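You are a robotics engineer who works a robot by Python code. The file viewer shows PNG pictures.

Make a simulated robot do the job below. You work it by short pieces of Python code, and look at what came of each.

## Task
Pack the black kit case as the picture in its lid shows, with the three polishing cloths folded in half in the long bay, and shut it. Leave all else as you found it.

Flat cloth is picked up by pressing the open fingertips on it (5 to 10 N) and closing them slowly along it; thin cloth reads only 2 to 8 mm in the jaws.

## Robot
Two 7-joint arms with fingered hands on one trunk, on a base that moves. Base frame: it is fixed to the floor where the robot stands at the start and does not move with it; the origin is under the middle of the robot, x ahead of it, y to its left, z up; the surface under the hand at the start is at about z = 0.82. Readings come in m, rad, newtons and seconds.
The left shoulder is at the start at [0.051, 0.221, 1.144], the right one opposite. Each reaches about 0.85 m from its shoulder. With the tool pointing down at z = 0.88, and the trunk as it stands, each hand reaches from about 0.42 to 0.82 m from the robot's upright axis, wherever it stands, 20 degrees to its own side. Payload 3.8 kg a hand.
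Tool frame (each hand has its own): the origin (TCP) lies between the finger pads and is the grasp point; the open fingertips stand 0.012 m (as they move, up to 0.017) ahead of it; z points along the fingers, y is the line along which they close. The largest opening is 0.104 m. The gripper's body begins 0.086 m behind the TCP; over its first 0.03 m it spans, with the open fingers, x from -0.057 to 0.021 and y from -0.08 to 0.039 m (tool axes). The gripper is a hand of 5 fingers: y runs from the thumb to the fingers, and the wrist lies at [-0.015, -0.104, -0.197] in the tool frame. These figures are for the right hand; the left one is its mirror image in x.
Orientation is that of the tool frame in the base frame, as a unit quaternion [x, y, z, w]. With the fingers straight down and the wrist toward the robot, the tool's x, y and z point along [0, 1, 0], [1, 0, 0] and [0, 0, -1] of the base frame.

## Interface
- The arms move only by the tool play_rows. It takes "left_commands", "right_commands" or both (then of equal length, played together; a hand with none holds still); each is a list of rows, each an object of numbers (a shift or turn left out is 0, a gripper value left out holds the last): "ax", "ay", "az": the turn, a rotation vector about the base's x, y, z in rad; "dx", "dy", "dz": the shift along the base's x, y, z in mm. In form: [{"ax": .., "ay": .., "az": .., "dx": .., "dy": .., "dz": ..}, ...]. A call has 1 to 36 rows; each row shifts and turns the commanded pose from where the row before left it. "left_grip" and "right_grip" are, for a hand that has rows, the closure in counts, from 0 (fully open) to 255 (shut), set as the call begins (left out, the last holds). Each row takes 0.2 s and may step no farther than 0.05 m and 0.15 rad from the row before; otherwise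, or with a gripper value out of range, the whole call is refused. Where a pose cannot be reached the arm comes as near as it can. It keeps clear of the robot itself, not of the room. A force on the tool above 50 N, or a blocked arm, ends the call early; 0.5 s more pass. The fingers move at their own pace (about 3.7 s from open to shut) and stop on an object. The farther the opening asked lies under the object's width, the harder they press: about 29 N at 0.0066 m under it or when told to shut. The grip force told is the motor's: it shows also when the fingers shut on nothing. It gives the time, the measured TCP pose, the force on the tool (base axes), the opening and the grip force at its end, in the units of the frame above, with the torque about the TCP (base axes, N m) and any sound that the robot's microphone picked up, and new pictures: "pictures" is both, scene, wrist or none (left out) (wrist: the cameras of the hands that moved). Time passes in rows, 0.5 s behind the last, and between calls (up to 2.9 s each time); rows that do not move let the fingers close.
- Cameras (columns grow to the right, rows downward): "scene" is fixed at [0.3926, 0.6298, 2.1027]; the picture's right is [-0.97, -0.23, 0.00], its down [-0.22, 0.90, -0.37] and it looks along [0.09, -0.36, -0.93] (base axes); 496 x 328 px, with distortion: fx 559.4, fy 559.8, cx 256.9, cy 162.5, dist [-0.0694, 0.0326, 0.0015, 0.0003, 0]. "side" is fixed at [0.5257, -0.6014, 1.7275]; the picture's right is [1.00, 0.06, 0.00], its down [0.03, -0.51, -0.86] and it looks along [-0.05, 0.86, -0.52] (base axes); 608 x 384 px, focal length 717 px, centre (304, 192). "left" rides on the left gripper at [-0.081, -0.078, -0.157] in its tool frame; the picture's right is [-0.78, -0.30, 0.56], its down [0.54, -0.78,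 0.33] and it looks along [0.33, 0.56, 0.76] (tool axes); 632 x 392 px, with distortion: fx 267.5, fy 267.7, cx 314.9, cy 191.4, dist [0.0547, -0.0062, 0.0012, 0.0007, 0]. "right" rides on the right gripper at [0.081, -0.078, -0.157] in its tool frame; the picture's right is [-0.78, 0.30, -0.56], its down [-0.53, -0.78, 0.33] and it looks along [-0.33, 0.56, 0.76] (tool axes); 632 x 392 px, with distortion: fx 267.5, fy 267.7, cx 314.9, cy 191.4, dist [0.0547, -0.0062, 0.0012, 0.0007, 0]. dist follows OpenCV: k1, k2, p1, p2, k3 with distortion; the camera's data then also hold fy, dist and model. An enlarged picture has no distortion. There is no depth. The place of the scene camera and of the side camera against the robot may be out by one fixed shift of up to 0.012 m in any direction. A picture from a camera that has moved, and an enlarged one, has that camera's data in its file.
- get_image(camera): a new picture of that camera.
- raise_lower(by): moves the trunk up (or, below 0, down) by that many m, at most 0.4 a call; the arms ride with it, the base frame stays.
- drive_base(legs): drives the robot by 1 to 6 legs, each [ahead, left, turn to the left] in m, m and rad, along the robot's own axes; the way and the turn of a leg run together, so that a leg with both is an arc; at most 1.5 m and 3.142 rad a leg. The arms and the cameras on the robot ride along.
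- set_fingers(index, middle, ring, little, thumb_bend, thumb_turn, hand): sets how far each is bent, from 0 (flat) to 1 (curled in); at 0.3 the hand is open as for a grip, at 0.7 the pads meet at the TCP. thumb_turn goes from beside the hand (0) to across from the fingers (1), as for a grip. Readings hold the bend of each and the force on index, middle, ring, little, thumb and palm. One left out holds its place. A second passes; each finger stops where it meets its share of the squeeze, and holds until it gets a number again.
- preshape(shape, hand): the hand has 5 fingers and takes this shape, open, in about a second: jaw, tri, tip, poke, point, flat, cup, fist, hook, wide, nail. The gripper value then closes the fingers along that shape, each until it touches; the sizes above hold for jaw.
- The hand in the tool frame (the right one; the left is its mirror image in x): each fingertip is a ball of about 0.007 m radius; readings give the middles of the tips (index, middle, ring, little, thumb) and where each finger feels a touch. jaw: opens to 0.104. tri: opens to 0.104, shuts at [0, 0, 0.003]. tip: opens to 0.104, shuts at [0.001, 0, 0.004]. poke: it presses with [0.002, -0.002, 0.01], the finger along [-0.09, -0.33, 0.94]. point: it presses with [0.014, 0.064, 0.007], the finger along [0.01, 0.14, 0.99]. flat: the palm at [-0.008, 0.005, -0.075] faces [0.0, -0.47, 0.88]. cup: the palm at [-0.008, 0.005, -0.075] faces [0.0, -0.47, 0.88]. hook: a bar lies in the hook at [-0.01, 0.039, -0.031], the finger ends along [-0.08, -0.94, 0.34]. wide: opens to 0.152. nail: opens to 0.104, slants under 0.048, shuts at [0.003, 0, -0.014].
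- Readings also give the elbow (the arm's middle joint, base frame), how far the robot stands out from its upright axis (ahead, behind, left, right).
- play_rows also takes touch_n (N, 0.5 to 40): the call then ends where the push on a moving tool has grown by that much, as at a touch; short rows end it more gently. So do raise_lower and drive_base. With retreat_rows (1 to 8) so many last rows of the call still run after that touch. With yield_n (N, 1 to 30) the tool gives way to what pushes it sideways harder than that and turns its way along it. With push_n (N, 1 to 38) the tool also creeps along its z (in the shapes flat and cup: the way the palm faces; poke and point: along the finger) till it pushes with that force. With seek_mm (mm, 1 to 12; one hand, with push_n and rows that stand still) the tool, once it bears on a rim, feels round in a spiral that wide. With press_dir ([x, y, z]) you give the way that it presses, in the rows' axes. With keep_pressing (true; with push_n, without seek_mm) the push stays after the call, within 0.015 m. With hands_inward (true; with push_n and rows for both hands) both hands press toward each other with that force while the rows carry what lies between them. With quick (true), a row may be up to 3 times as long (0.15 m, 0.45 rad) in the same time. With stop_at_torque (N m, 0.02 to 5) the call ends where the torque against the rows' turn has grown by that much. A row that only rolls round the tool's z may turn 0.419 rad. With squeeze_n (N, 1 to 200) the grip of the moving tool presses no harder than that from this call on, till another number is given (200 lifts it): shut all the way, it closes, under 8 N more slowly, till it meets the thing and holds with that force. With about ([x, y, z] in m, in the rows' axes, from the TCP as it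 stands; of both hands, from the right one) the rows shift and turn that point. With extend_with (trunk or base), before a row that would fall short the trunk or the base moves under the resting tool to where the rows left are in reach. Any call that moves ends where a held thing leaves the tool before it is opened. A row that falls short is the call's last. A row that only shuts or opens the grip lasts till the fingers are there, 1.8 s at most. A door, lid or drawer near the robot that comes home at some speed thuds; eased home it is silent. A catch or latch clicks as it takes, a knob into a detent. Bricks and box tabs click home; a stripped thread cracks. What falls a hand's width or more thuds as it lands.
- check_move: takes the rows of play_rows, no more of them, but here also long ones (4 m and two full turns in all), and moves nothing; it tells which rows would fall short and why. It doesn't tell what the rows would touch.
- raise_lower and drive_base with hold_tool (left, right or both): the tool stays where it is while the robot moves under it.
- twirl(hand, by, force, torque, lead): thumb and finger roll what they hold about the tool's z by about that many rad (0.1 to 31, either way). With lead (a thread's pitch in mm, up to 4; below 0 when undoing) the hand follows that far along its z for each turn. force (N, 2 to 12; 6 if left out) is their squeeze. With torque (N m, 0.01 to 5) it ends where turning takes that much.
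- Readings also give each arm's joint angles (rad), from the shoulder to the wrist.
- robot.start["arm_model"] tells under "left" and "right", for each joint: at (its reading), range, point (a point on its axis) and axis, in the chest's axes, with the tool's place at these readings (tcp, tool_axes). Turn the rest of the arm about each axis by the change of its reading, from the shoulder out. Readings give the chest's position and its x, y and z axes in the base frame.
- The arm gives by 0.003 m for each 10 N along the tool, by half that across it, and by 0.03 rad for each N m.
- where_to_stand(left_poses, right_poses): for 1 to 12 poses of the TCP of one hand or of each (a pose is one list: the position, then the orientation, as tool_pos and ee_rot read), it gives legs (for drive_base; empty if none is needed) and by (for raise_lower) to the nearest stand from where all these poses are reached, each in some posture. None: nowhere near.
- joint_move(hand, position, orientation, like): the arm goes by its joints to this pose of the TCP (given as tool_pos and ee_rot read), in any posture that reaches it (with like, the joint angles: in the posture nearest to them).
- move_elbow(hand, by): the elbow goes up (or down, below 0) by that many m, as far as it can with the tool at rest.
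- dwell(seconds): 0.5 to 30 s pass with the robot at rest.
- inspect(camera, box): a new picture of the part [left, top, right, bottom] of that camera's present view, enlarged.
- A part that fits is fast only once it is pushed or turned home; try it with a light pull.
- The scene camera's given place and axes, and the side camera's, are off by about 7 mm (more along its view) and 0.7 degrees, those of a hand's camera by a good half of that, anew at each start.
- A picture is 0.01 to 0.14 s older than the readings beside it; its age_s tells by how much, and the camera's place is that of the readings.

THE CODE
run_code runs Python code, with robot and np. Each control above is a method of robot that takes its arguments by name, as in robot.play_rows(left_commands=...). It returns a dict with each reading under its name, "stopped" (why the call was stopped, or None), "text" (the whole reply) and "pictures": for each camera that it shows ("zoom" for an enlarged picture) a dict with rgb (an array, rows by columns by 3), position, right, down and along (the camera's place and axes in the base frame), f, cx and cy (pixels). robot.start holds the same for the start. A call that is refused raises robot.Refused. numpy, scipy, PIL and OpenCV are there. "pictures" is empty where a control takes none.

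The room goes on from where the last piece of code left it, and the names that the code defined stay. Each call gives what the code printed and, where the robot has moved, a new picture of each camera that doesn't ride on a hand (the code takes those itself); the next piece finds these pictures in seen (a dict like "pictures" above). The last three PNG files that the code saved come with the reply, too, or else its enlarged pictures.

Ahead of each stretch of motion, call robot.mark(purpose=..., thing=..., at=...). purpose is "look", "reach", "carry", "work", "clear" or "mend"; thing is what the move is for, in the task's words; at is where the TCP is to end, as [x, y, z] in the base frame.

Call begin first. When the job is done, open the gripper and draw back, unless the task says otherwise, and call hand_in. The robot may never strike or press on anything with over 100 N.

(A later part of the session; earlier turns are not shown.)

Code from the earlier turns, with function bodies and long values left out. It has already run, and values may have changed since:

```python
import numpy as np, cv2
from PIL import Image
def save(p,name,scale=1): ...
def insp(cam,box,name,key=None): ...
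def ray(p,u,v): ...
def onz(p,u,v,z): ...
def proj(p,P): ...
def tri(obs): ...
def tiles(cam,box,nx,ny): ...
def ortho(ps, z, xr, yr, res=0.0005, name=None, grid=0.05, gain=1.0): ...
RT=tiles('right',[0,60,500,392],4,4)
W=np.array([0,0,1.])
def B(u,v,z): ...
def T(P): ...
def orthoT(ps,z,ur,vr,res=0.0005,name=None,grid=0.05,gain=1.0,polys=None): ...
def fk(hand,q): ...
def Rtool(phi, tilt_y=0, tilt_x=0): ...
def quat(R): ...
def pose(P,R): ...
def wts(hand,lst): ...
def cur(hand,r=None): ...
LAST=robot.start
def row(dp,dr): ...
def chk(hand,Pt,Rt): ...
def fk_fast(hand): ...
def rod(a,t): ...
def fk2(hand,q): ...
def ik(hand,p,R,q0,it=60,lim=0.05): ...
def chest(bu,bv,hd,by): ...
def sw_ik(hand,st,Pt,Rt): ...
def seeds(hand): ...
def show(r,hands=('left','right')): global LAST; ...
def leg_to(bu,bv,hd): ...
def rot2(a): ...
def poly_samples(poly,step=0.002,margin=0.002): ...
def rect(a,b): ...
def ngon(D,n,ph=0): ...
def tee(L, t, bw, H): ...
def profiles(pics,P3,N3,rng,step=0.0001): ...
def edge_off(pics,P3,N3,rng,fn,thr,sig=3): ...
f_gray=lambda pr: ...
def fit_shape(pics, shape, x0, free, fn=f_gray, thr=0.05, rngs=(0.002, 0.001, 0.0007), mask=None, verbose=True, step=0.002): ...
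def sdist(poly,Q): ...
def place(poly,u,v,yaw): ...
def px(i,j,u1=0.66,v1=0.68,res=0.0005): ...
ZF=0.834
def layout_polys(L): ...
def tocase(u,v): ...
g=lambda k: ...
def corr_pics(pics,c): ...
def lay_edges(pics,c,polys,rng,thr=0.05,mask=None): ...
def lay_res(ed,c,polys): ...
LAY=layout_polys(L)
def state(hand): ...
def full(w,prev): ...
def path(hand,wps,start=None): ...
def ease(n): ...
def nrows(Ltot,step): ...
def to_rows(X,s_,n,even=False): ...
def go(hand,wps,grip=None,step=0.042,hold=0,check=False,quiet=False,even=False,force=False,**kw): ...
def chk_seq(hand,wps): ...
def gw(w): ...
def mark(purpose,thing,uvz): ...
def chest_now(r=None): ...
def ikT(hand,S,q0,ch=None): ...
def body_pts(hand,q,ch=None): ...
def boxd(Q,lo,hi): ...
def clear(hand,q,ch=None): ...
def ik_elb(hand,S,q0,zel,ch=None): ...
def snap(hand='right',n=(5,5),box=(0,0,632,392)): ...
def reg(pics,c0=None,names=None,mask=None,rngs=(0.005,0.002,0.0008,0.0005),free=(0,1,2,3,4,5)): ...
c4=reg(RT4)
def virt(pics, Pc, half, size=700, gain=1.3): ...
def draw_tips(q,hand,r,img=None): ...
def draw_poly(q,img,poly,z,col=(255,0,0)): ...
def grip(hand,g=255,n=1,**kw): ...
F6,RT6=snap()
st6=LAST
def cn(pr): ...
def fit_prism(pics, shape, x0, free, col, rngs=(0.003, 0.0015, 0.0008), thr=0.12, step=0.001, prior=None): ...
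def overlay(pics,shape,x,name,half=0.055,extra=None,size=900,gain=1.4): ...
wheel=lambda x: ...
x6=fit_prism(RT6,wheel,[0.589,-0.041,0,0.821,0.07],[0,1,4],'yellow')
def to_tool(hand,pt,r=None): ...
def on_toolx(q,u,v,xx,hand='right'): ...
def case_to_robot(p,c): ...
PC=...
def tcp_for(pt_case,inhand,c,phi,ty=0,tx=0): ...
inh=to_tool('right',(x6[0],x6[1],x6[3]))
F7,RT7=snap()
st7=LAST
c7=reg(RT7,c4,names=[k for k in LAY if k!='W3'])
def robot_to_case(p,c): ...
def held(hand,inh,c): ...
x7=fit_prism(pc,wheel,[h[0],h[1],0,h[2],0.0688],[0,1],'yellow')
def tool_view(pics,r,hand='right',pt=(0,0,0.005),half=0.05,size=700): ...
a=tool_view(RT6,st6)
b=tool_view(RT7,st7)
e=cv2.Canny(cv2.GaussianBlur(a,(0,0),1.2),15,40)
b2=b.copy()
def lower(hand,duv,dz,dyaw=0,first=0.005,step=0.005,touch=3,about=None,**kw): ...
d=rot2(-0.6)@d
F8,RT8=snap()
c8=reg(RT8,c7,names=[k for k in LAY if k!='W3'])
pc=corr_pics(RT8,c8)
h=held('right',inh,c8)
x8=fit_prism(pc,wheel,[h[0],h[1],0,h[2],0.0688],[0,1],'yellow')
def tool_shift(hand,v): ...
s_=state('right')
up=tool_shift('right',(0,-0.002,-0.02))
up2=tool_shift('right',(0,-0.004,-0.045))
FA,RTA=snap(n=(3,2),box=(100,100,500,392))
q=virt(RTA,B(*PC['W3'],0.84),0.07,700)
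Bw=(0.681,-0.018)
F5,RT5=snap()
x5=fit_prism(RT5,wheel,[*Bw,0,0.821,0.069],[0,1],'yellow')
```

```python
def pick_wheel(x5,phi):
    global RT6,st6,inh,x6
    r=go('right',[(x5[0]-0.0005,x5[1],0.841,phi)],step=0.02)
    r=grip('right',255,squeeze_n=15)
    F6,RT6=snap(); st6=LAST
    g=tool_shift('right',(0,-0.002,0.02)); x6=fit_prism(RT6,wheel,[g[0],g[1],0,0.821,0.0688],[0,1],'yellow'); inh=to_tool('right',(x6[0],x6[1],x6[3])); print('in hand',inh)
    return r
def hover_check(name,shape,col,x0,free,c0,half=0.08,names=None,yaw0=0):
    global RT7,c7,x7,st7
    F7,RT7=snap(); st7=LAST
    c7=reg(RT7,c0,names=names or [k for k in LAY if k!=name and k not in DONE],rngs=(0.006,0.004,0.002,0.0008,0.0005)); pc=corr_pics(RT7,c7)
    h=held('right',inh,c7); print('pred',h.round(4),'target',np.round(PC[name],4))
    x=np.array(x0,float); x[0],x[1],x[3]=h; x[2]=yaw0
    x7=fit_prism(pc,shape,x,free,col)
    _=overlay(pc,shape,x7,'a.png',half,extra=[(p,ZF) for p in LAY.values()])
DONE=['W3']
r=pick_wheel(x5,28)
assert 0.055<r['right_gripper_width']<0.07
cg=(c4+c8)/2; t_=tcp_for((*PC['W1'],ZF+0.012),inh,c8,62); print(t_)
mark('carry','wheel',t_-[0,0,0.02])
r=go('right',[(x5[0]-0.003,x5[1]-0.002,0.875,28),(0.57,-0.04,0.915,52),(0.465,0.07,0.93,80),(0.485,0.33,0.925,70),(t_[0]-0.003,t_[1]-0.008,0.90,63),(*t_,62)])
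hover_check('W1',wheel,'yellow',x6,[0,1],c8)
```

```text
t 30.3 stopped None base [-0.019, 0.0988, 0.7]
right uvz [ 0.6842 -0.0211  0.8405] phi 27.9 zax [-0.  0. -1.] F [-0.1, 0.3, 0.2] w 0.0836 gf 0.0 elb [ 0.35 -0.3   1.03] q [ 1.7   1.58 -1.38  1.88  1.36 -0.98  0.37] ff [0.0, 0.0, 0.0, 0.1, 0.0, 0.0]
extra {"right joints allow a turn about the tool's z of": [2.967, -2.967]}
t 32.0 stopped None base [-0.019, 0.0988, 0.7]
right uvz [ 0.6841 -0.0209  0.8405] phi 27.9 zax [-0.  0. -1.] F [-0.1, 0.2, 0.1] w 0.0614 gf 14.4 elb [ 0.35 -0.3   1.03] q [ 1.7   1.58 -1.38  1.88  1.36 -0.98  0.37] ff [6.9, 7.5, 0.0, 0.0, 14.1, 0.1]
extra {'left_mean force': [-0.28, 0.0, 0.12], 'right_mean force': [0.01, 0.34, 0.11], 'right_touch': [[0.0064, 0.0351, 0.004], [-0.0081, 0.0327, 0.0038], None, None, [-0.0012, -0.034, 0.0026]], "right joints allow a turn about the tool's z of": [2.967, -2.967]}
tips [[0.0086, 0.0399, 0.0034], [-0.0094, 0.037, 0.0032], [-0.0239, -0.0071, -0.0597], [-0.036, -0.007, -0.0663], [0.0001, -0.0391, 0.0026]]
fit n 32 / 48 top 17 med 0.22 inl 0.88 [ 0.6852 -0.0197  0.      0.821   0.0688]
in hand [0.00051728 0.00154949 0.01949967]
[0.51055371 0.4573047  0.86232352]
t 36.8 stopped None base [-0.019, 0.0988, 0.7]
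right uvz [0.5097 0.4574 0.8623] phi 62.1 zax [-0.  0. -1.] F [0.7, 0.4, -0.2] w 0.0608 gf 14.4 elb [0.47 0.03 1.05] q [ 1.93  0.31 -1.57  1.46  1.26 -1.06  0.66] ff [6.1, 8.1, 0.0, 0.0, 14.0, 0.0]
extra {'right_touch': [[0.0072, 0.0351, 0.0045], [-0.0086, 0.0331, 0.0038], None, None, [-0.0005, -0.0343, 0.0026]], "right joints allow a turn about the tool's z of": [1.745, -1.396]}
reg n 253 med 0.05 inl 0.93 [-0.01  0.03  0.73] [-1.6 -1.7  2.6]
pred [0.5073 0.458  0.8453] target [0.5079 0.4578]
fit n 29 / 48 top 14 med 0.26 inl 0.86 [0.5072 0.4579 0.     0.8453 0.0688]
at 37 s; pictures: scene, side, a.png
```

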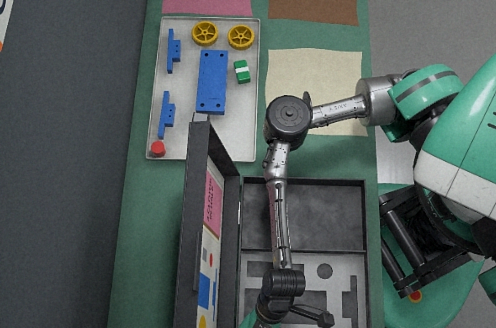

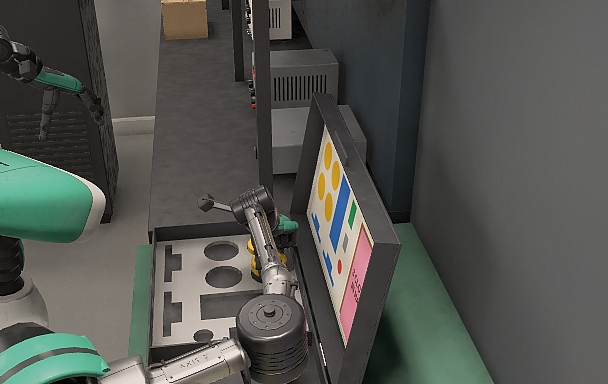

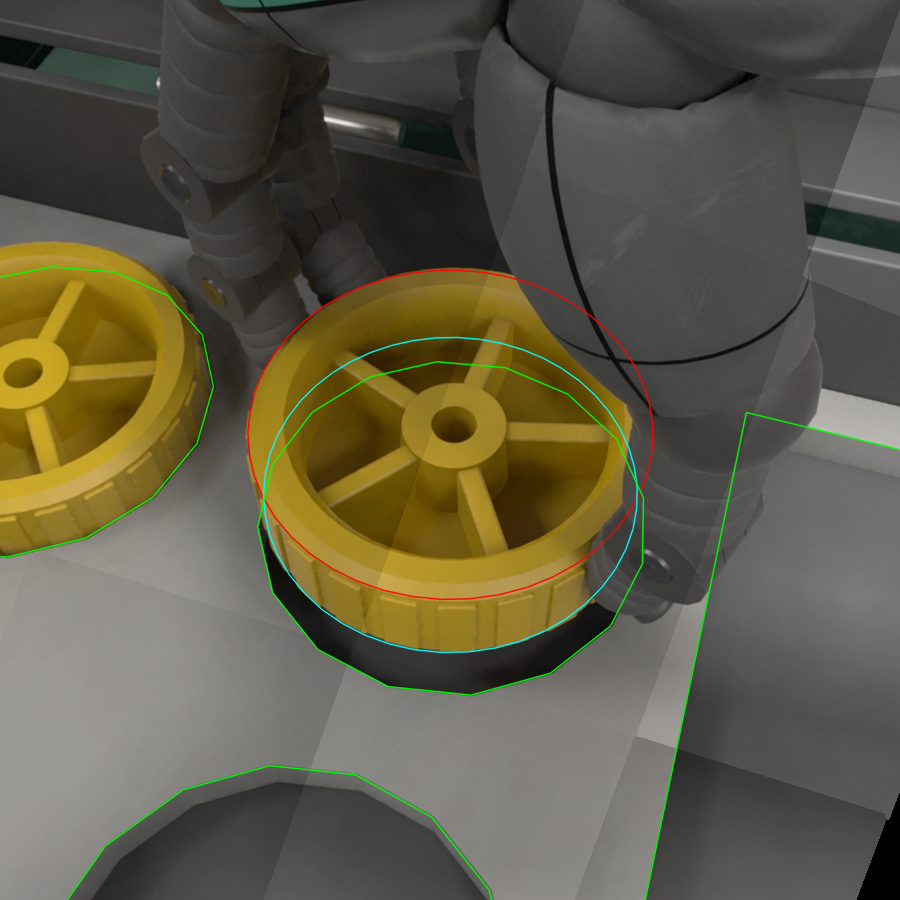

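```python
def set_in(name,thing,w_open,zb=0.8262,dyaw=0,about=None):
    d=rot2(-0.65)@(np.array(PC[name])-x7[:2]); need=x7[3]-zb; print('corr',d.round(4),'need',round(need,4))
    z0=cur('right')[0][2]
    r=lower('right',d,need,dyaw,about=about); sank=z0-cur('right')[0][2]
    if sank<need-0.003: raise RuntimeError('stopped high')
    s_=state('right'); mark('clear',thing,s_[:3]+[0,0,0.06])
    r=grip('right',gw(w_open)); DONE.append(name)
set_in('W1','wheel',0.073)
s_=state('right')
go('right',[(s_[0]-0.001,s_[1]-0.001,s_[2]+0.035)],step=0.025)
Dw=(0.575,-0.326); mark('reach','wheel',(*Dw,0.841))
r=go('right',[(0.495,0.41,0.92,66),(0.465,0.07,0.925,78),(0.54,-0.17,0.92,15),(*Dw,0.885,-45)],grip=gw(0.084))
F5,RT5=snap(); x5=fit_prism(RT5,wheel,[*Dw,0,0.821,0.069],[0,1],'yellow',rngs=(0.006,0.003,0.0015,0.0008)); _=overlay(RT5,wheel,x5,'a.png',0.08)
_=orthoT(RT5,0.843,(0.5,0.82),(-0.45,-0.05),0.0004,'o.png',gain=1.3); RT5D=RT5
```

```text
corr [ 0.0006 -0.0002] need 0.0191
t 38.0 stopped None base [-0.019, 0.0988, 0.7]
right uvz [0.5111 0.4572 0.843 ] phi 62.1 zax [ 0.  0. -1.] F [0.7, 0.2, 0.1] w 0.0608 gf 15.1 elb [0.47 0.03 1.04] q [ 1.9   0.31 -1.59  1.47  1.23 -1.03  0.66] ff [6.1, 7.9, 0.1, 0.1, 14.3, 0.0]
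extra {'right_touch': [[0.0073, 0.0352, 0.0045], [-0.0083, 0.0327, 0.0039], None, None, [-0.0011, -0.034, 0.0032]], "right joints allow a turn about the tool's z of": [1.745, -1.396]}
sank 0.0193
t 39.5 stopped None base [-0.019, 0.0988, 0.7]
right uvz [0.5103 0.4574 0.8432] phi 62.1 zax [ 0.  0. -1.] F [0.5, 0.3, 0.7] w 0.0724 gf 0.0 elb [0.47 0.03 1.04] q [ 1.9   0.31 -1.59  1.47  1.23 -1.03  0.67] ff [0.0, 0.2, 0.1, 0.0, 0.1, 0.0]
extra {'left_mean force': [-0.27, 0.06, 0.24], 'right_mean force': [0.59, 0.28, 0.28], "right joints allow a turn about the tool's z of": [1.745, -1.396]}
tips [[0.0092, 0.0425, 0.0036], [-0.0093, 0.0441, 0.004], [-0.0247, -0.0065, -0.0566], [-0.0372, -0.0076, -0.0645], [-0.0002, -0.0451, 0.0022]]
t 40.6 stopped None base [-0.019, 0.0988, 0.7]
right uvz [0.5099 0.4566 0.8782] phi 62.1 zax [ 0.  0. -1.] F [0.3, 0.3, 0.4] w 0.0724 gf 0.1 elb [0.47 0.03 1.05] q [ 1.95  0.31 -1.54  1.46  1.27 -1.09  0.64] ff [0.0, 0.0, 0.0, 0.1, 0.0, 0.0]
extra {"right joints allow a turn about the tool's z of": [1.745, -1.396]}
t 47.0 stopped None base [-0.019, 0.0988, 0.7]
right uvz [ 0.5747 -0.3266  0.8847] phi -45.1 zax [ 0.  0. -1.] F [-0.4, 1.0, 0.3] w 0.0828 gf 0.1 elb [ 0.17 -0.34  1.06] q [ 1.71  2.22 -1.34  2.05  1.12 -1.35  1.17] ff [0.0, 0.1, 0.0, 0.0, 0.0, 0.0]
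extra {"right joints allow a turn about the tool's z of": [2.618, -2.618]}
fit n 26 / 48 top 22 med 0.10 inl 0.88 [ 0.5746 -0.3312  0.      0.821   0.069 ]
at 47 s; pictures: scene, side, a.png, o.png
```

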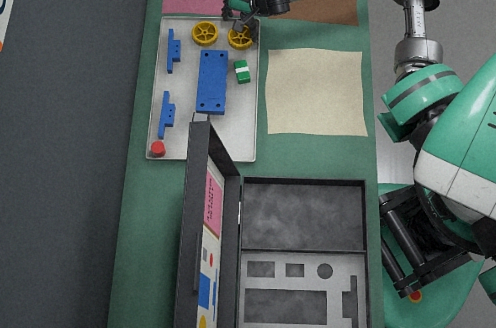

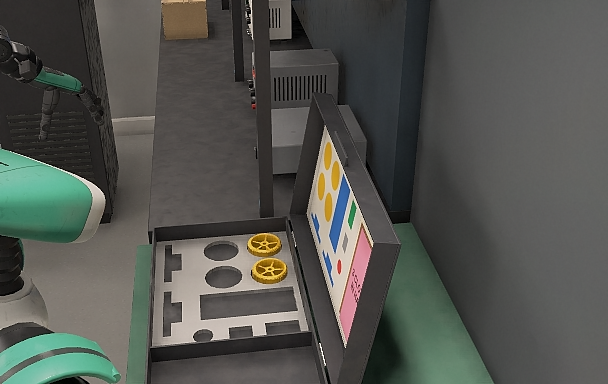

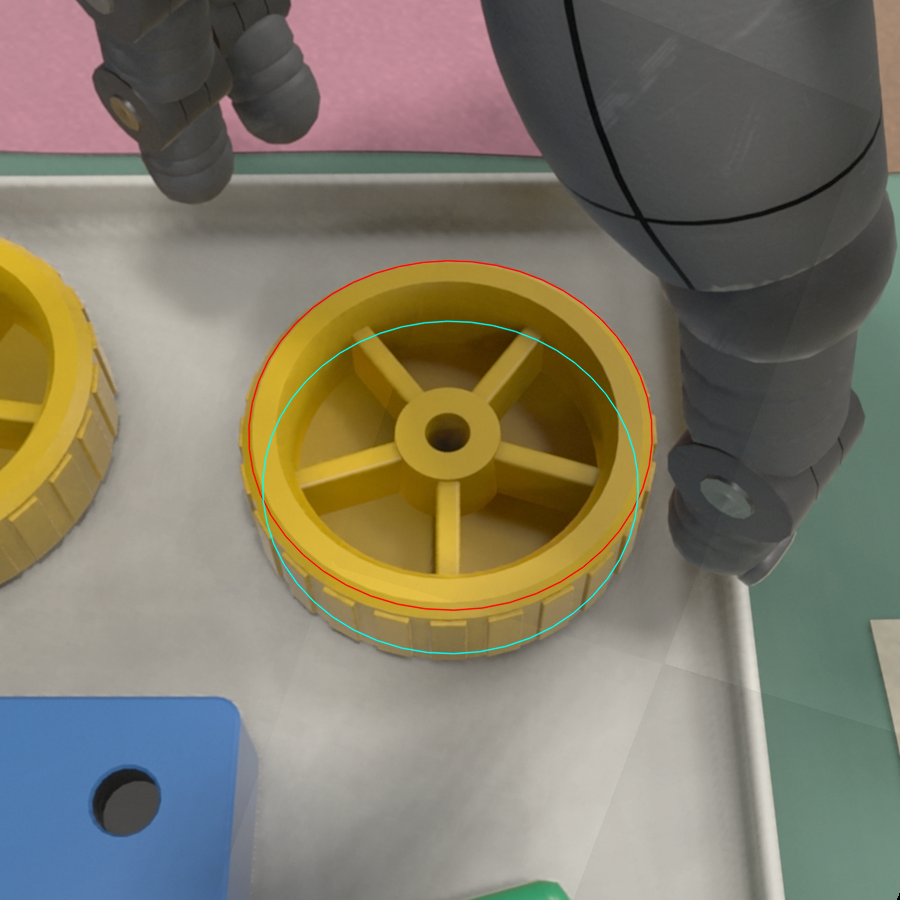

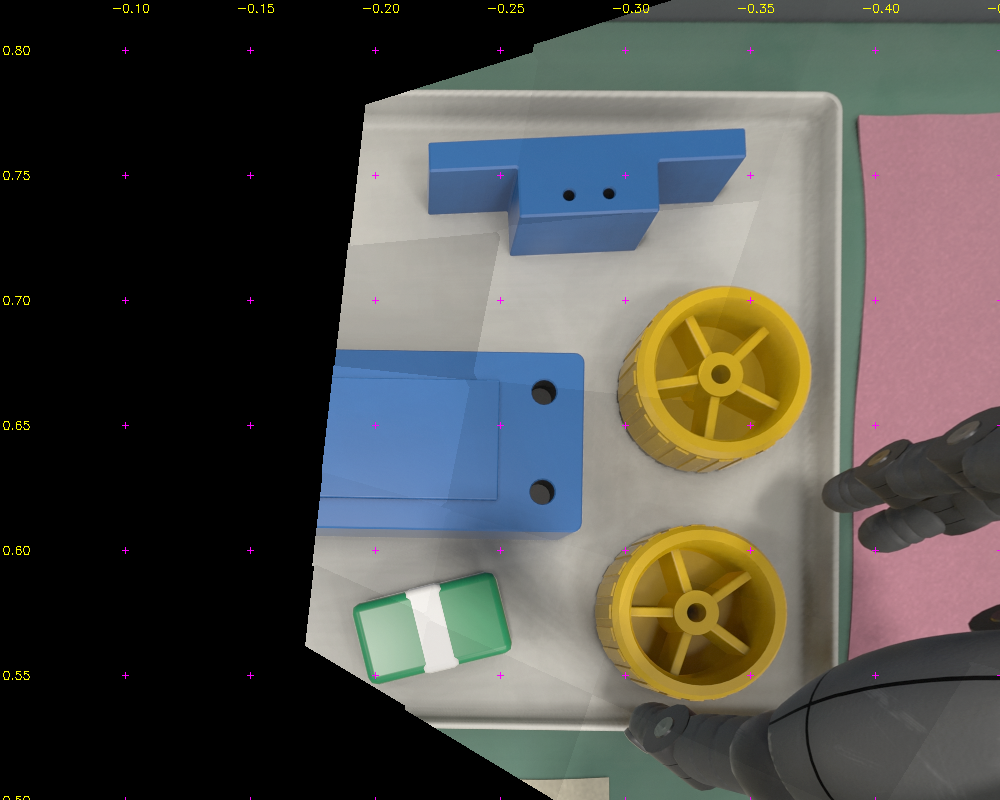

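```python
for t_ in (0.12,0.06,0.04):
    xx=fit_prism(RT5,wheel,[0.5746,-0.330,0,0.822,0.0692],[0,1,3],'yellow',rngs=(0.003,0.0015,0.001),thr=t_)
xx2=fit_prism(RT6,wheel,x6,[0,1,3],'yellow',rngs=(0.003,0.0015,0.001),thr=0.05)
_=overlay(RT5,wheel,xx,'a.png',0.05)
```

```text
fit n 47 / 48 top 28 med 0.09 inl 0.91 [ 0.575  -0.329   0.      0.8238  0.0692]
fit n 48 / 48 top 28 med 0.09 inl 0.90 [ 0.5749 -0.329   0.      0.8238  0.0692]
fit n 48 / 48 top 28 med 0.09 inl 0.90 [ 0.5749 -0.329   0.      0.8238  0.0692]
fit n 34 / 48 top 18 med 0.14 inl 0.79 [ 0.6844 -0.0201  0.      0.822   0.0688]
at 47 s; pictures: a.png
```

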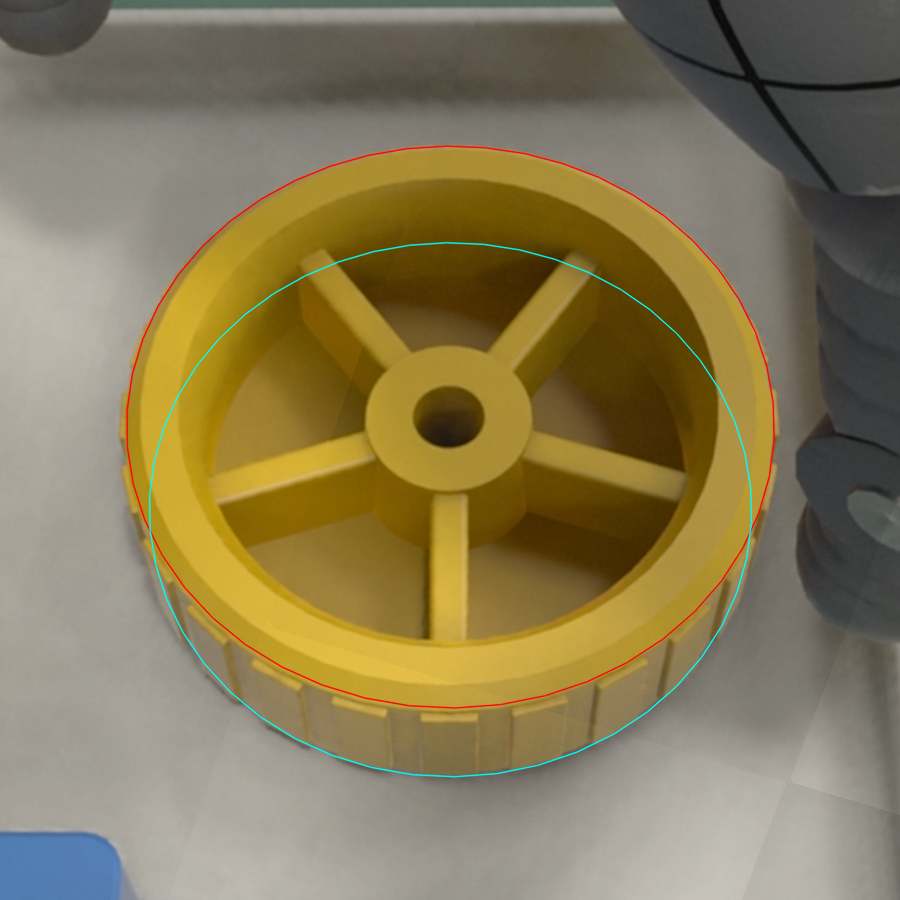

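```python
def pick_wheel(x5,phi):
    global RT6,st6,inh,x6
    r=go('right',[(x5[0],x5[1],x5[3]+0.0198,phi)],step=0.02)
    r=grip('right',255,squeeze_n=15)
    F6,RT6=snap(); st6=LAST
    g=tool_shift('right',(0,0,0.02)); x6=fit_prism(RT6,wheel,[g[0],g[1],0,x5[3],0.069],[0,1],'yellow',rngs=(0.004,0.002,0.001)); inh=to_tool('right',(x6[0],x6[1],x6[3])); print('in hand',inh)
    assert 0.055<r['right_gripper_width']<0.07
    return r
x5=np.array([0.575,-0.329,0,0.8235,0.069])
r=pick_wheel(x5,-45)
t_=tcp_for((*PC['W4'],ZF+0.012),inh,c7,38); print(t_)
mark('carry','wheel',t_-[0,0,0.02])
r=go('right',[(x5[0],x5[1]+0.002,0.875,-45),(0.54,-0.17,0.92,15),(0.465,0.07,0.93,76),(0.43,0.40,0.925,52),(t_[0]-0.001,t_[1]-0.008,0.90,39),(*t_,38)])
hover_check('W4',wheel,'yellow',x6,[0,1],c7)
```

```text
t 47.9 stopped None base [-0.019, 0.0988, 0.7]
right uvz [ 0.5752 -0.3285  0.843 ] phi -45.0 zax [ 0.   -0.01 -1.  ] F [0.1, 0.1, 0.9] w 0.0828 gf 0.1 elb [ 0.17 -0.34  1.06] q [ 1.7   2.22 -1.46  2.06  1.04 -1.26  1.23] ff [0.1, 0.1, 0.0, 0.0, 0.0, 0.1]
extra {"right joints allow a turn about the tool's z of": [2.618, -2.793]}
t 49.6 stopped None base [-0.019, 0.0988, 0.7]
right uvz [ 0.5752 -0.3285  0.8431] phi -45.0 zax [ 0. -0. -1.] F [0.2, 0.3, 0.6] w 0.06 gf 15.2 elb [ 0.17 -0.34  1.06] q [ 1.7   2.22 -1.46  2.06  1.04 -1.26  1.23] ff [7.1, 6.8, 0.0, 0.0, 14.1, 0.0]
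extra {'left_mean force': [-0.29, -0.05, 0.26], 'right_mean force': [0.08, 0.09, 0.78], 'right_touch': [[0.0078, 0.0342, 0.0043], [-0.0064, 0.0348, 0.0042], None, None, [0.0012, -0.0335, 0.0028]], "right joints allow a turn about the tool's z of": [2.618, -2.793]}
tips [[0.0091, 0.0378, 0.0036], [-0.0091, 0.0379, 0.0034], [-0.0238, -0.0075, -0.0603], [-0.0353, -0.0076, -0.0658], [-0.0003, -0.0379, 0.0032]]
fit n 32 / 48 top 17 med 0.13 inl 0.91 [ 0.5761 -0.3291  0.      0.8235  0.069 ]
in hand [0.00028291 0.00104007 0.01960327]
[0.41934252 0.55088634 0.86303451]
t 56.7 stopped None base [-0.019, 0.0988, 0.7]
right uvz [0.4185 0.5507 0.8633] phi 38.0 zax [-0. -0. -1.] F [0.8, 0.2, 0.2] w 0.0596 gf 14.5 elb [0.4  0.15 1.06] q [ 1.98 -0.17 -1.61  1.16  1.1  -1.32  1.24] ff [7.2, 6.9, 0.1, 0.0, 14.4, 0.0]
extra {'right_touch': [[0.008, 0.0344, 0.0033], [-0.0072, 0.0337, 0.0038], None, None, [0.0008, -0.0337, 0.0034]], "right joints allow a turn about the tool's z of": [0.524, -1.571]}
reg n 170 med 0.04 inl 0.98 [ 0.09 -0.43  0.75] [-0.8 -1.3  2.2]
pred [0.4159 0.5497 0.8459] target [0.4161 0.5495]
fit n 28 / 48 top 12 med 0.18 inl 0.82 [0.4155 0.5501 0.     0.8459 0.069 ]
at 57 s; pictures: scene, side, a.png
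```

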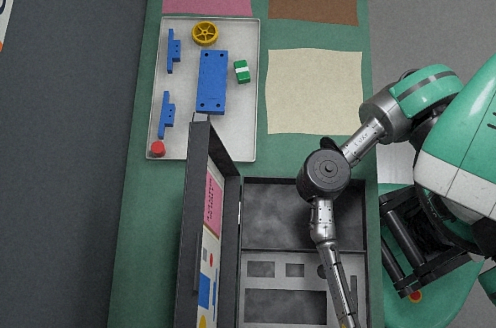

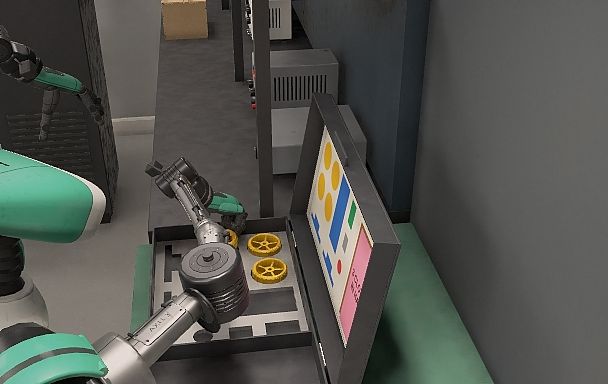

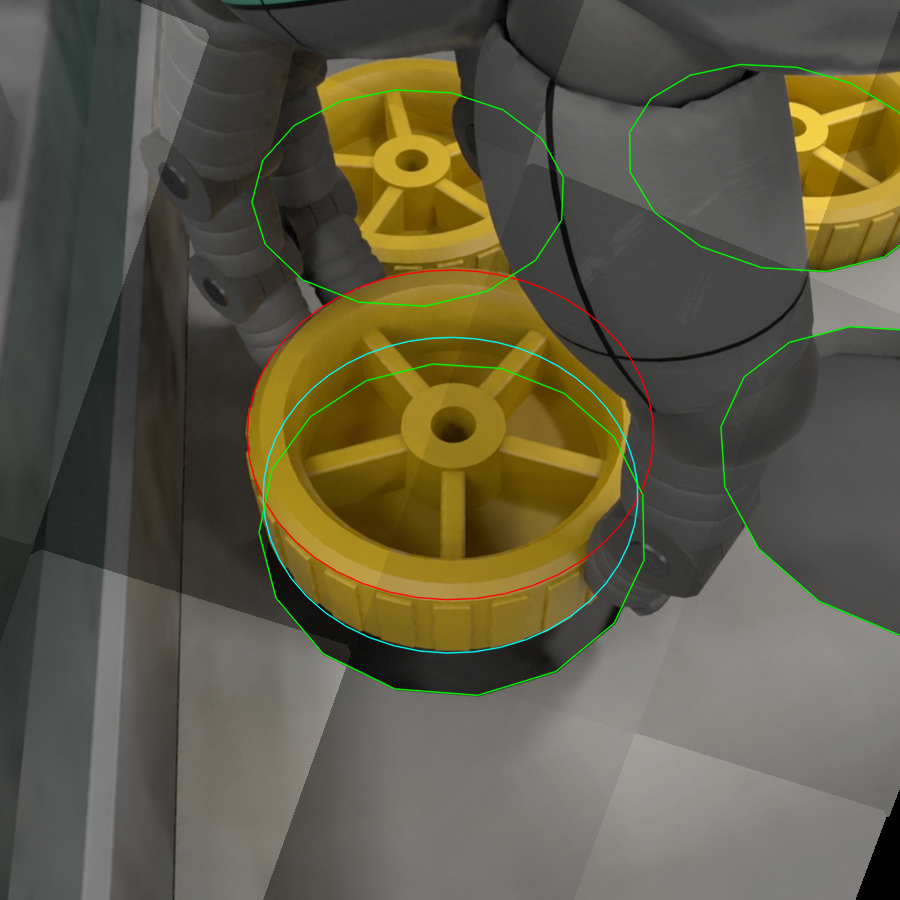

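```python
set_in('W4','wheel',0.073)
s_=state('right')
Cw=(0.670,-0.337); mark('reach','wheel',(*Cw,0.842))
r=go('right',[(s_[0],s_[1],s_[2]+0.03),(s_[0]+0.003,s_[1]-0.01,s_[2]+0.055,40),(0.43,0.42,0.92,50),(0.465,0.07,0.925,76),(0.57,-0.18,0.92,35),(*Cw,0.885,10)])
F5,RT5=snap(); x5=fit_prism(RT5,wheel,[*Cw,0,0.8225,0.0692],[0,1],'yellow',rngs=(0.006,0.003,0.0015),thr=0.06); x5=fit_prism(RT5,wheel,x5,[0,1,3],'yellow',rngs=(0.003,0.0015,0.001),thr=0.06); _=overlay(RT5,wheel,x5,'a.png',0.08)
```

```text
corr [ 0.0006 -0.0006] need 0.0197
t 57.9 stopped None base [-0.019, 0.0988, 0.7]
right uvz [0.4199 0.5509 0.8433] phi 37.9 zax [-0. -0. -1.] F [0.2, -0.1, 0.3] w 0.0596 gf 14.8 elb [0.4  0.15 1.05] q [ 1.95 -0.17 -1.63  1.17  1.07 -1.3   1.26] ff [7.1, 6.9, 0.1, 0.0, 14.4, 0.0]
extra {'right_touch': [[0.0077, 0.0341, 0.0035], [-0.0062, 0.0342, 0.0039], None, None, [0.0001, -0.033, 0.0029]], "right joints allow a turn about the tool's z of": [0.524, -1.571]}
sank 0.02
t 59.4 stopped None base [-0.019, 0.0988, 0.7]
right uvz [0.4198 0.5508 0.8435] phi 38.0 zax [-0. -0. -1.] F [0.1, 0.1, 0.6] w 0.0728 gf 0.0 elb [0.4  0.15 1.05] q [ 1.95 -0.17 -1.63  1.17  1.07 -1.3   1.25] ff [0.0, 0.0, 0.0, 0.0, 0.0, 0.0]
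extra {'left_mean force': [-0.15, 0.01, 0.32], 'right_mean force': [0.11, 0.04, 0.35], "right joints allow a turn about the tool's z of": [0.524, -1.571]}
tips [[0.0094, 0.0434, 0.0036], [-0.009, 0.0444, 0.0037], [-0.0251, -0.007, -0.057], [-0.0374, -0.009, -0.064], [-0.0006, -0.0445, 0.0019]]
t 65.2 stopped None base [-0.019, 0.0988, 0.7]
right uvz [ 0.6698 -0.3371  0.8845] phi 10.3 zax [-0.  0. -1.] F [0.4, 0.3, 0.4] w 0.072 gf 0.0 elb [ 0.25 -0.34  1.04] q [ 1.84  1.96 -1.41  1.46  1.69 -1.08 -0.21] ff [0.0, 0.0, 0.0, 0.1, 0.1, 0.0]
extra {"right joints allow a turn about the tool's z of": [1.92, -1.222]}
fit n 47 / 48 top 29 med 0.23 inl 0.85 [ 0.6731 -0.3397  0.      0.8225  0.0692]
fit n 47 / 48 top 28 med 0.22 inl 0.89 [ 0.6729 -0.3394  0.      0.823   0.0692]
at 65 s; pictures: scene, side, a.png
```

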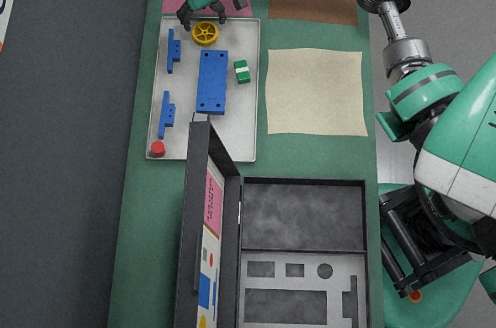

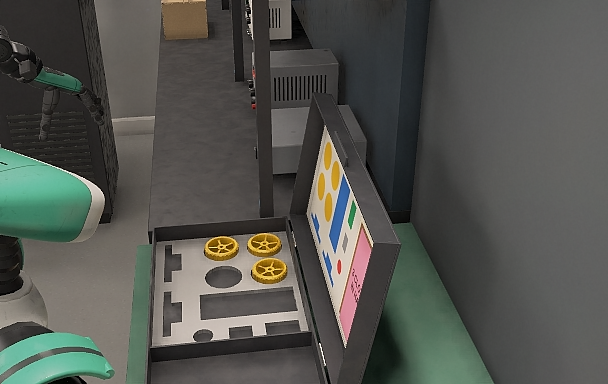

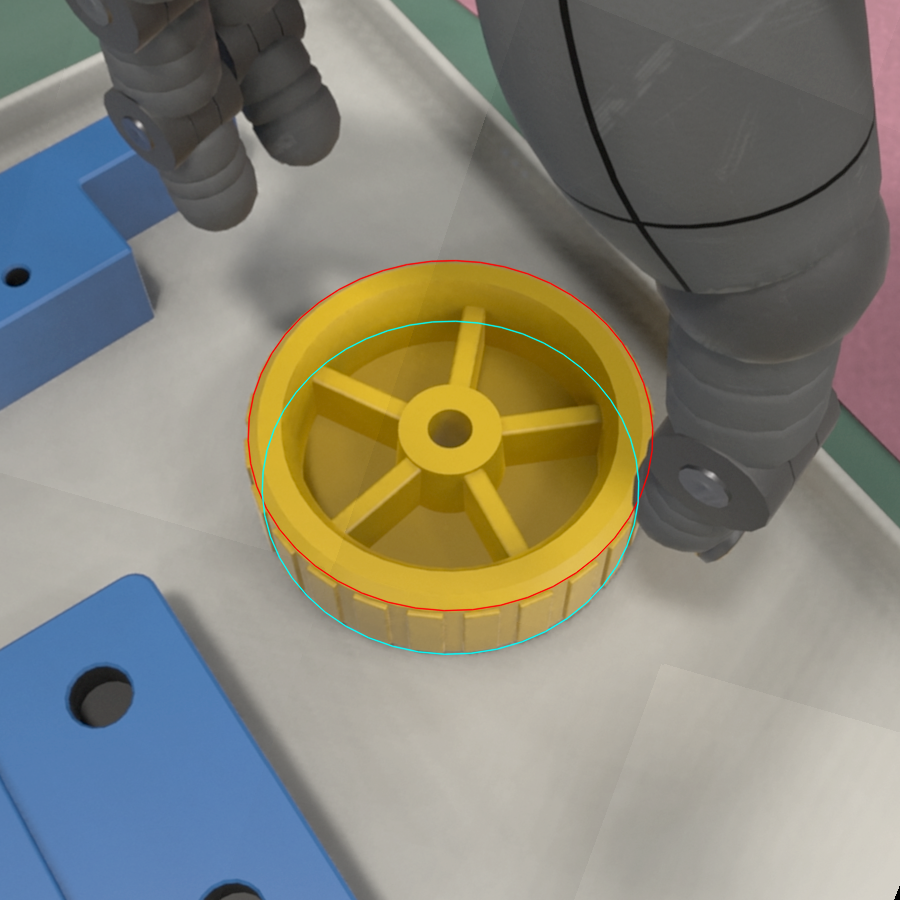

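```python
def pick_wheel(x5,phi):
    global RT6,st6,inh,x6
    r=go('right',[(x5[0]-0.0007,x5[1],x5[3]+0.0198,phi)],step=0.013,grip=gw(0.084))
    r=grip('right',255,squeeze_n=15)
    F6,RT6=snap(); st6=LAST
    g=tool_shift('right',(0,0,0.02)); x6=fit_prism(RT6,wheel,[g[0],g[1],0,x5[3],0.069],[0,1],'yellow',rngs=(0.004,0.002,0.001)); inh=to_tool('right',(x6[0],x6[1],x6[3])); print('in hand',inh)
    assert 0.055<r['right_gripper_width']<0.07
    return r
r=pick_wheel(x5,10)
t_=tcp_for((*PC['W2'],ZF+0.012),inh,c7,47); print(t_)
mark('carry','wheel',t_-[0,0,0.02])
r=go('right',[(x5[0]-0.002,x5[1]+0.002,0.875,10),(0.57,-0.18,0.92,35),(0.465,0.07,0.93,76),(0.43,0.33,0.925,60),(t_[0]-0.001,t_[1]-0.008,0.90,48),(*t_,47)])
hover_check('W2',wheel,'yellow',x6,[0,1],c7)
```

```text
t 66.5 stopped None base [-0.019, 0.0988, 0.7]
right uvz [ 0.6722 -0.3393  0.843 ] phi 9.8 zax [ 0.01 -0.   -1.  ] F [0.6, 0.1, 0.3] w 0.0832 gf 0.0 elb [ 0.24 -0.34  1.03] q [ 1.85  1.97 -1.53  1.47  1.71 -0.96 -0.22] ff [0.0, 0.0, 0.0, 0.0, 0.1, 0.1]
extra {"right joints allow a turn about the tool's z of": [2.269, -1.222]}
t 68.2 stopped None base [-0.019, 0.0988, 0.7]
right uvz [ 0.6722 -0.3393  0.8431] phi 9.9 zax [ 0.01 -0.   -1.  ] F [0.4, 0.1, 0.2] w 0.0596 gf 15.1 elb [ 0.24 -0.34  1.03] q [ 1.85  1.97 -1.53  1.47  1.7  -0.96 -0.22] ff [7.9, 7.4, 0.1, 0.1, 15.3, 0.0]
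extra {'left_mean force': [-0.06, 0.11, 0.48], 'right_mean force': [0.54, 0.18, 0.29], 'right_touch': [[0.0096, 0.0319, 0.0036], [-0.0078, 0.0321, 0.0035], None, None, [0.0003, -0.033, 0.0028]], "right joints allow a turn about the tool's z of": [2.269, -1.222]}
tips [[0.0077, 0.0384, 0.004], [-0.0081, 0.0381, 0.0041], [-0.0251, -0.0067, -0.0598], [-0.036, -0.0088, -0.0661], [0.0007, -0.0387, 0.0028]]
fit n 32 / 48 top 17 med 0.29 inl 0.81 [ 0.672 -0.339  0.     0.823  0.069]
in hand [ 0.00030912 -0.00035869  0.02006957]
[0.41865803 0.45967192 0.86400695]
t 73.7 stopped None base [-0.019, 0.0987, 0.7]
right uvz [0.4181 0.4599 0.8634] phi 46.7 zax [ 0. -0. -1.] F [0.3, 0.3, 0.4] w 0.0592 gf 15.1 elb [0.46 0.06 1.06] q [ 1.97  0.2  -1.59  1.67  1.08 -1.32  1.23] ff [7.9, 7.5, 0.0, 0.1, 15.3, 0.0]
extra {'right_touch': [[0.0093, 0.033, 0.0041], [-0.0087, 0.0326, 0.0038], None, None, [0.0002, -0.0335, 0.0031]], "right joints allow a turn about the tool's z of": [1.571, -2.269]}
reg n 282 med 0.06 inl 0.99 [ 0.17 -0.44  0.8 ] [-0.4 -0.9  2.1]
pred [0.4159 0.4583 0.8454] target [0.4161 0.4578]
fit n 26 / 48 top 12 med 0.24 inl 0.77 [0.4155 0.4587 0.     0.8454 0.069 ]
at 74 s; pictures: scene, side, a.png
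```

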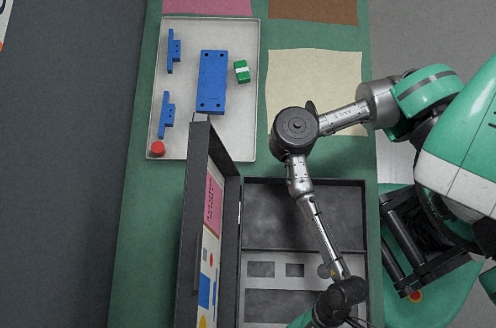

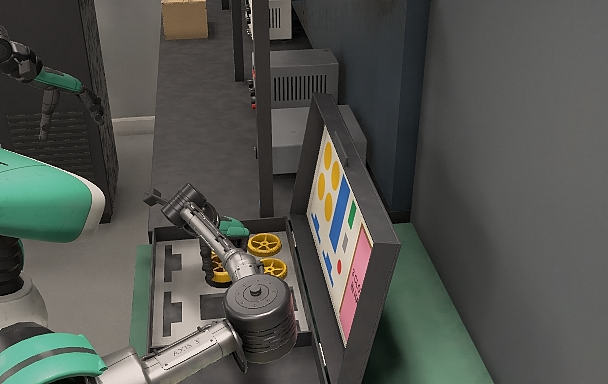

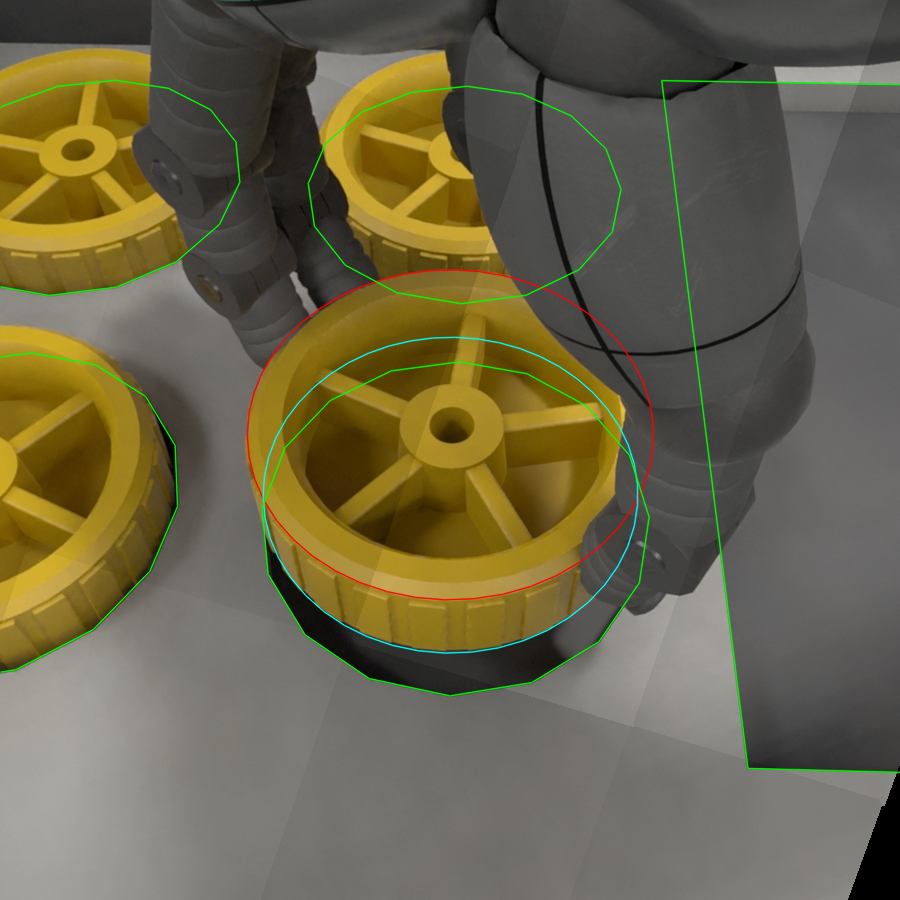

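```python
set_in('W2','wheel',0.073)
s_=state('right')
Pw=(0.646,-0.194); mark('reach','blue plate',(*Pw,0.842))
r=go('right',[(s_[0],s_[1],s_[2]+0.03),(s_[0]+0.003,s_[1]-0.01,s_[2]+0.055,49),(0.43,0.33,0.92,60),(0.465,0.07,0.925,76),(0.56,-0.1,0.92,35),(*Pw,0.885,-0.7)])
def rrect(a,b,r_,n=4):
    out=[]
    for k,(sx,sy) in enumerate(((1,1),(-1,1),(-1,-1),(1,-1))):
        for t in np.linspace(0,90,n)+90*k: out.append([sx*(a/2-r_)+r_*np.cos(np.radians(t)),sy*(b/2-r_)+r_*np.sin(np.radians(t))])
    return np.array(out)
plate=lambda x:(place(rrect(x[4],x[5],0.003),x[0],x[1],x[2]),x[3]+0.0217,x[3]+0.0003)
F5,RT5=snap(); x5=fit_prism(RT5,plate,[*Pw,89.3,0.8225,0.178,0.070],[0,1,2],'blue',rngs=(0.006,0.003,0.0015)); x5=fit_prism(RT5,plate,x5,[0,1,2,4,5],'blue',rngs=(0.003,0.0015,0.001)); _=overlay(RT5,plate,x5,'a.png',0.12,size=1000)
xa=fit_prism(RT,plate,[0.645,-0.192,89.3,0.822,0.178,0.070],[0,1,2,4,5],'blue',rngs=(0.004,0.002,0.001))
```

```text
corr [ 0.0006 -0.0009] need 0.0192
t 74.9 stopped None base [-0.019, 0.0988, 0.7]
right uvz [0.4201 0.459  0.8441] phi 46.7 zax [ 0. -0. -1.] F [-0.1, 0.2, -0.1] w 0.0592 gf 15.3 elb [0.46 0.06 1.05] q [ 1.94  0.2  -1.61  1.68  1.04 -1.3   1.25] ff [7.9, 7.4, 0.0, 0.1, 15.3, 0.0]
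extra {'right_touch': [[0.0087, 0.0333, 0.0038], [-0.0082, 0.0332, 0.0045], None, None, [0.0, -0.0324, 0.0033]], "right joints allow a turn about the tool's z of": [1.571, -2.269]}
sank 0.0193
t 76.4 stopped None base [-0.019, 0.0988, 0.7]
right uvz [0.4198 0.459  0.8444] phi 46.7 zax [ 0. -0. -1.] F [0.0, 0.2, 0.5] w 0.0728 gf 0.0 elb [0.46 0.06 1.05] q [ 1.94  0.2  -1.61  1.68  1.04 -1.3   1.25] ff [0.0, 0.0, 0.0, 0.1, 0.1, 0.0]
extra {'left_mean force': [0.07, -0.01, 0.14], 'right_mean force': [-0.13, 0.21, 0.26], "right joints allow a turn about the tool's z of": [1.571, -2.269]}
tips [[0.0087, 0.0445, 0.0045], [-0.0093, 0.0437, 0.0043], [-0.0254, -0.0068, -0.0572], [-0.037, -0.0073, -0.0639], [-0.0004, -0.0452, 0.003]]
t 81.9 stopped None base [-0.019, 0.0988, 0.7]
right uvz [ 0.646  -0.1951  0.8851] phi -0.6 zax [-0. -0. -1.] F [0.0, 0.2, 0.3] w 0.072 gf 0.2 elb [ 0.24 -0.34  1.05] q [ 1.75  1.98 -1.34  1.98  1.33 -1.12  0.57] ff [0.1, 0.1, 0.0, 0.0, 0.0, 0.1]
extra {"right joints allow a turn about the tool's z of": [1.222, -2.094]}
fit n 326 / 468 top 202 med 0.12 inl 0.62 [ 6.46000e-01 -1.92500e-01  8.91479e+01  8.22500e-01  1.78000e-01
  7.00000e-02]
fit n 331 / 474 top 207 med 0.06 inl 1.00 [ 6.4540e-01 -1.9290e-01  8.9059e+01  8.2250e-01  1.7880e-01  7.1200e-02]
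fit n 392 / 470 top 233 med 0.03 inl 1.00 [ 6.44700e-01 -1.92100e-01  8.88968e+01  8.22000e-01  1.77500e-01
  7.09000e-02]
at 82 s; pictures: scene, side, a.png
```

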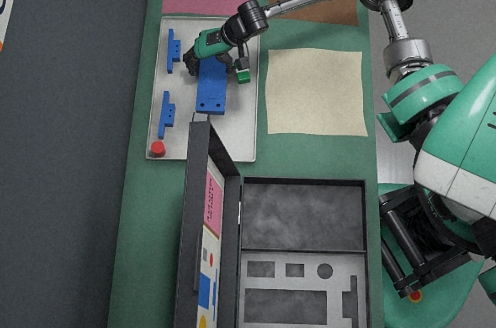

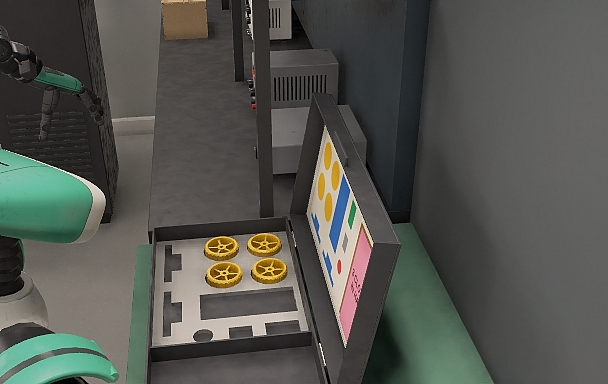

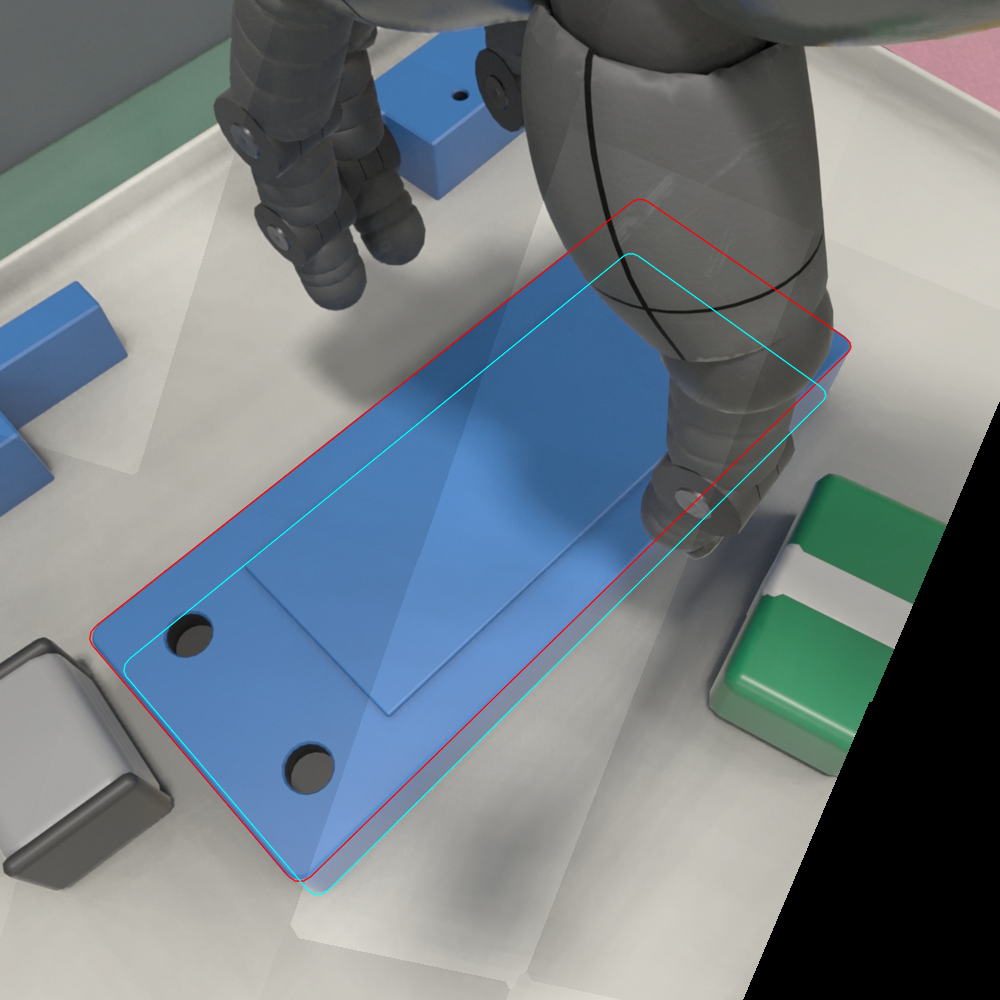

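```python
def pick(x5,shape,col,phi,w_open,sq,off=(0,0),dz=0.0198,ty=0,wr=(0,1),step=0.013):
    global RT6,st6,inh,x6,dyaw_h
    r=go('right',[(x5[0]+off[0],x5[1]+off[1],x5[3]+dz,phi,ty)],step=step,grip=gw(w_open))
    r=grip('right',255,squeeze_n=sq)
    F6,RT6=snap(); st6=LAST
    x6=fit_prism(RT6,shape,x5,[0,1,2],col,rngs=(0.004,0.002,0.001)); inh=to_tool('right',(x6[0],x6[1],x6[3])); dyaw_h=x6[2]-state('right')[3]; print('in hand',inh,dyaw_h)
    return r
x5[4]=0.1786; x5[5]=0.0711
r=pick(x5,plate,'blue',-0.9,0.084,25)
_=overlay(RT6,plate,x6,'a.png',0.12,size=1000)
```

```text
t 83.1 stopped None base [-0.019, 0.0988, 0.7]
right uvz [ 0.6456 -0.1929  0.8425] phi -1.0 zax [-0. -0. -1.] F [0.5, 0.1, 0.1] w 0.0828 gf 0.0 elb [ 0.24 -0.34  1.04] q [ 1.74  1.98 -1.45  2.    1.25 -1.01  0.64] ff [0.0, 0.0, 0.1, 0.0, 0.0, 0.0]
extra {"right joints allow a turn about the tool's z of": [1.571, -2.443]}
t 84.6 stopped None base [-0.019, 0.0988, 0.7]
right uvz [ 0.6457 -0.1931  0.843 ] phi -1.0 zax [ 0.  0. -1.] F [0.6, 0.0, -0.1] w 0.0624 gf 25.1 elb [ 0.24 -0.34  1.04] q [ 1.74  1.98 -1.45  2.    1.25 -1.01  0.63] ff [12.1, 12.1, 0.0, 0.0, 24.2, 0.0]
extra {'left_mean force': [-0.1, 0.25, 0.13], 'right_mean force': [0.52, -0.04, 0.09], 'right_touch': [[0.0098, 0.0361, 0.0036], [-0.0093, 0.0355, 0.0038], None, None, [-0.0003, -0.0363, 0.002]], "right joints allow a turn about the tool's z of": [1.571, -2.443]}
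tips [[0.0092, 0.0401, 0.004], [-0.009, 0.04, 0.0038], [-0.025, -0.0071, -0.0598], [-0.0359, -0.008, -0.0657], [-0.0003, -0.0405, 0.0025]]
fit n 309 / 474 top 213 med 0.07 inl 1.00 [ 6.45500e-01 -1.92700e-01  8.88306e+01  8.22500e-01  1.78600e-01
  7.11000e-02]
in hand [ 0.00039913 -0.00015013  0.0205    ] 89.79634243758565
at 85 s; pictures: scene, side, a.png
```

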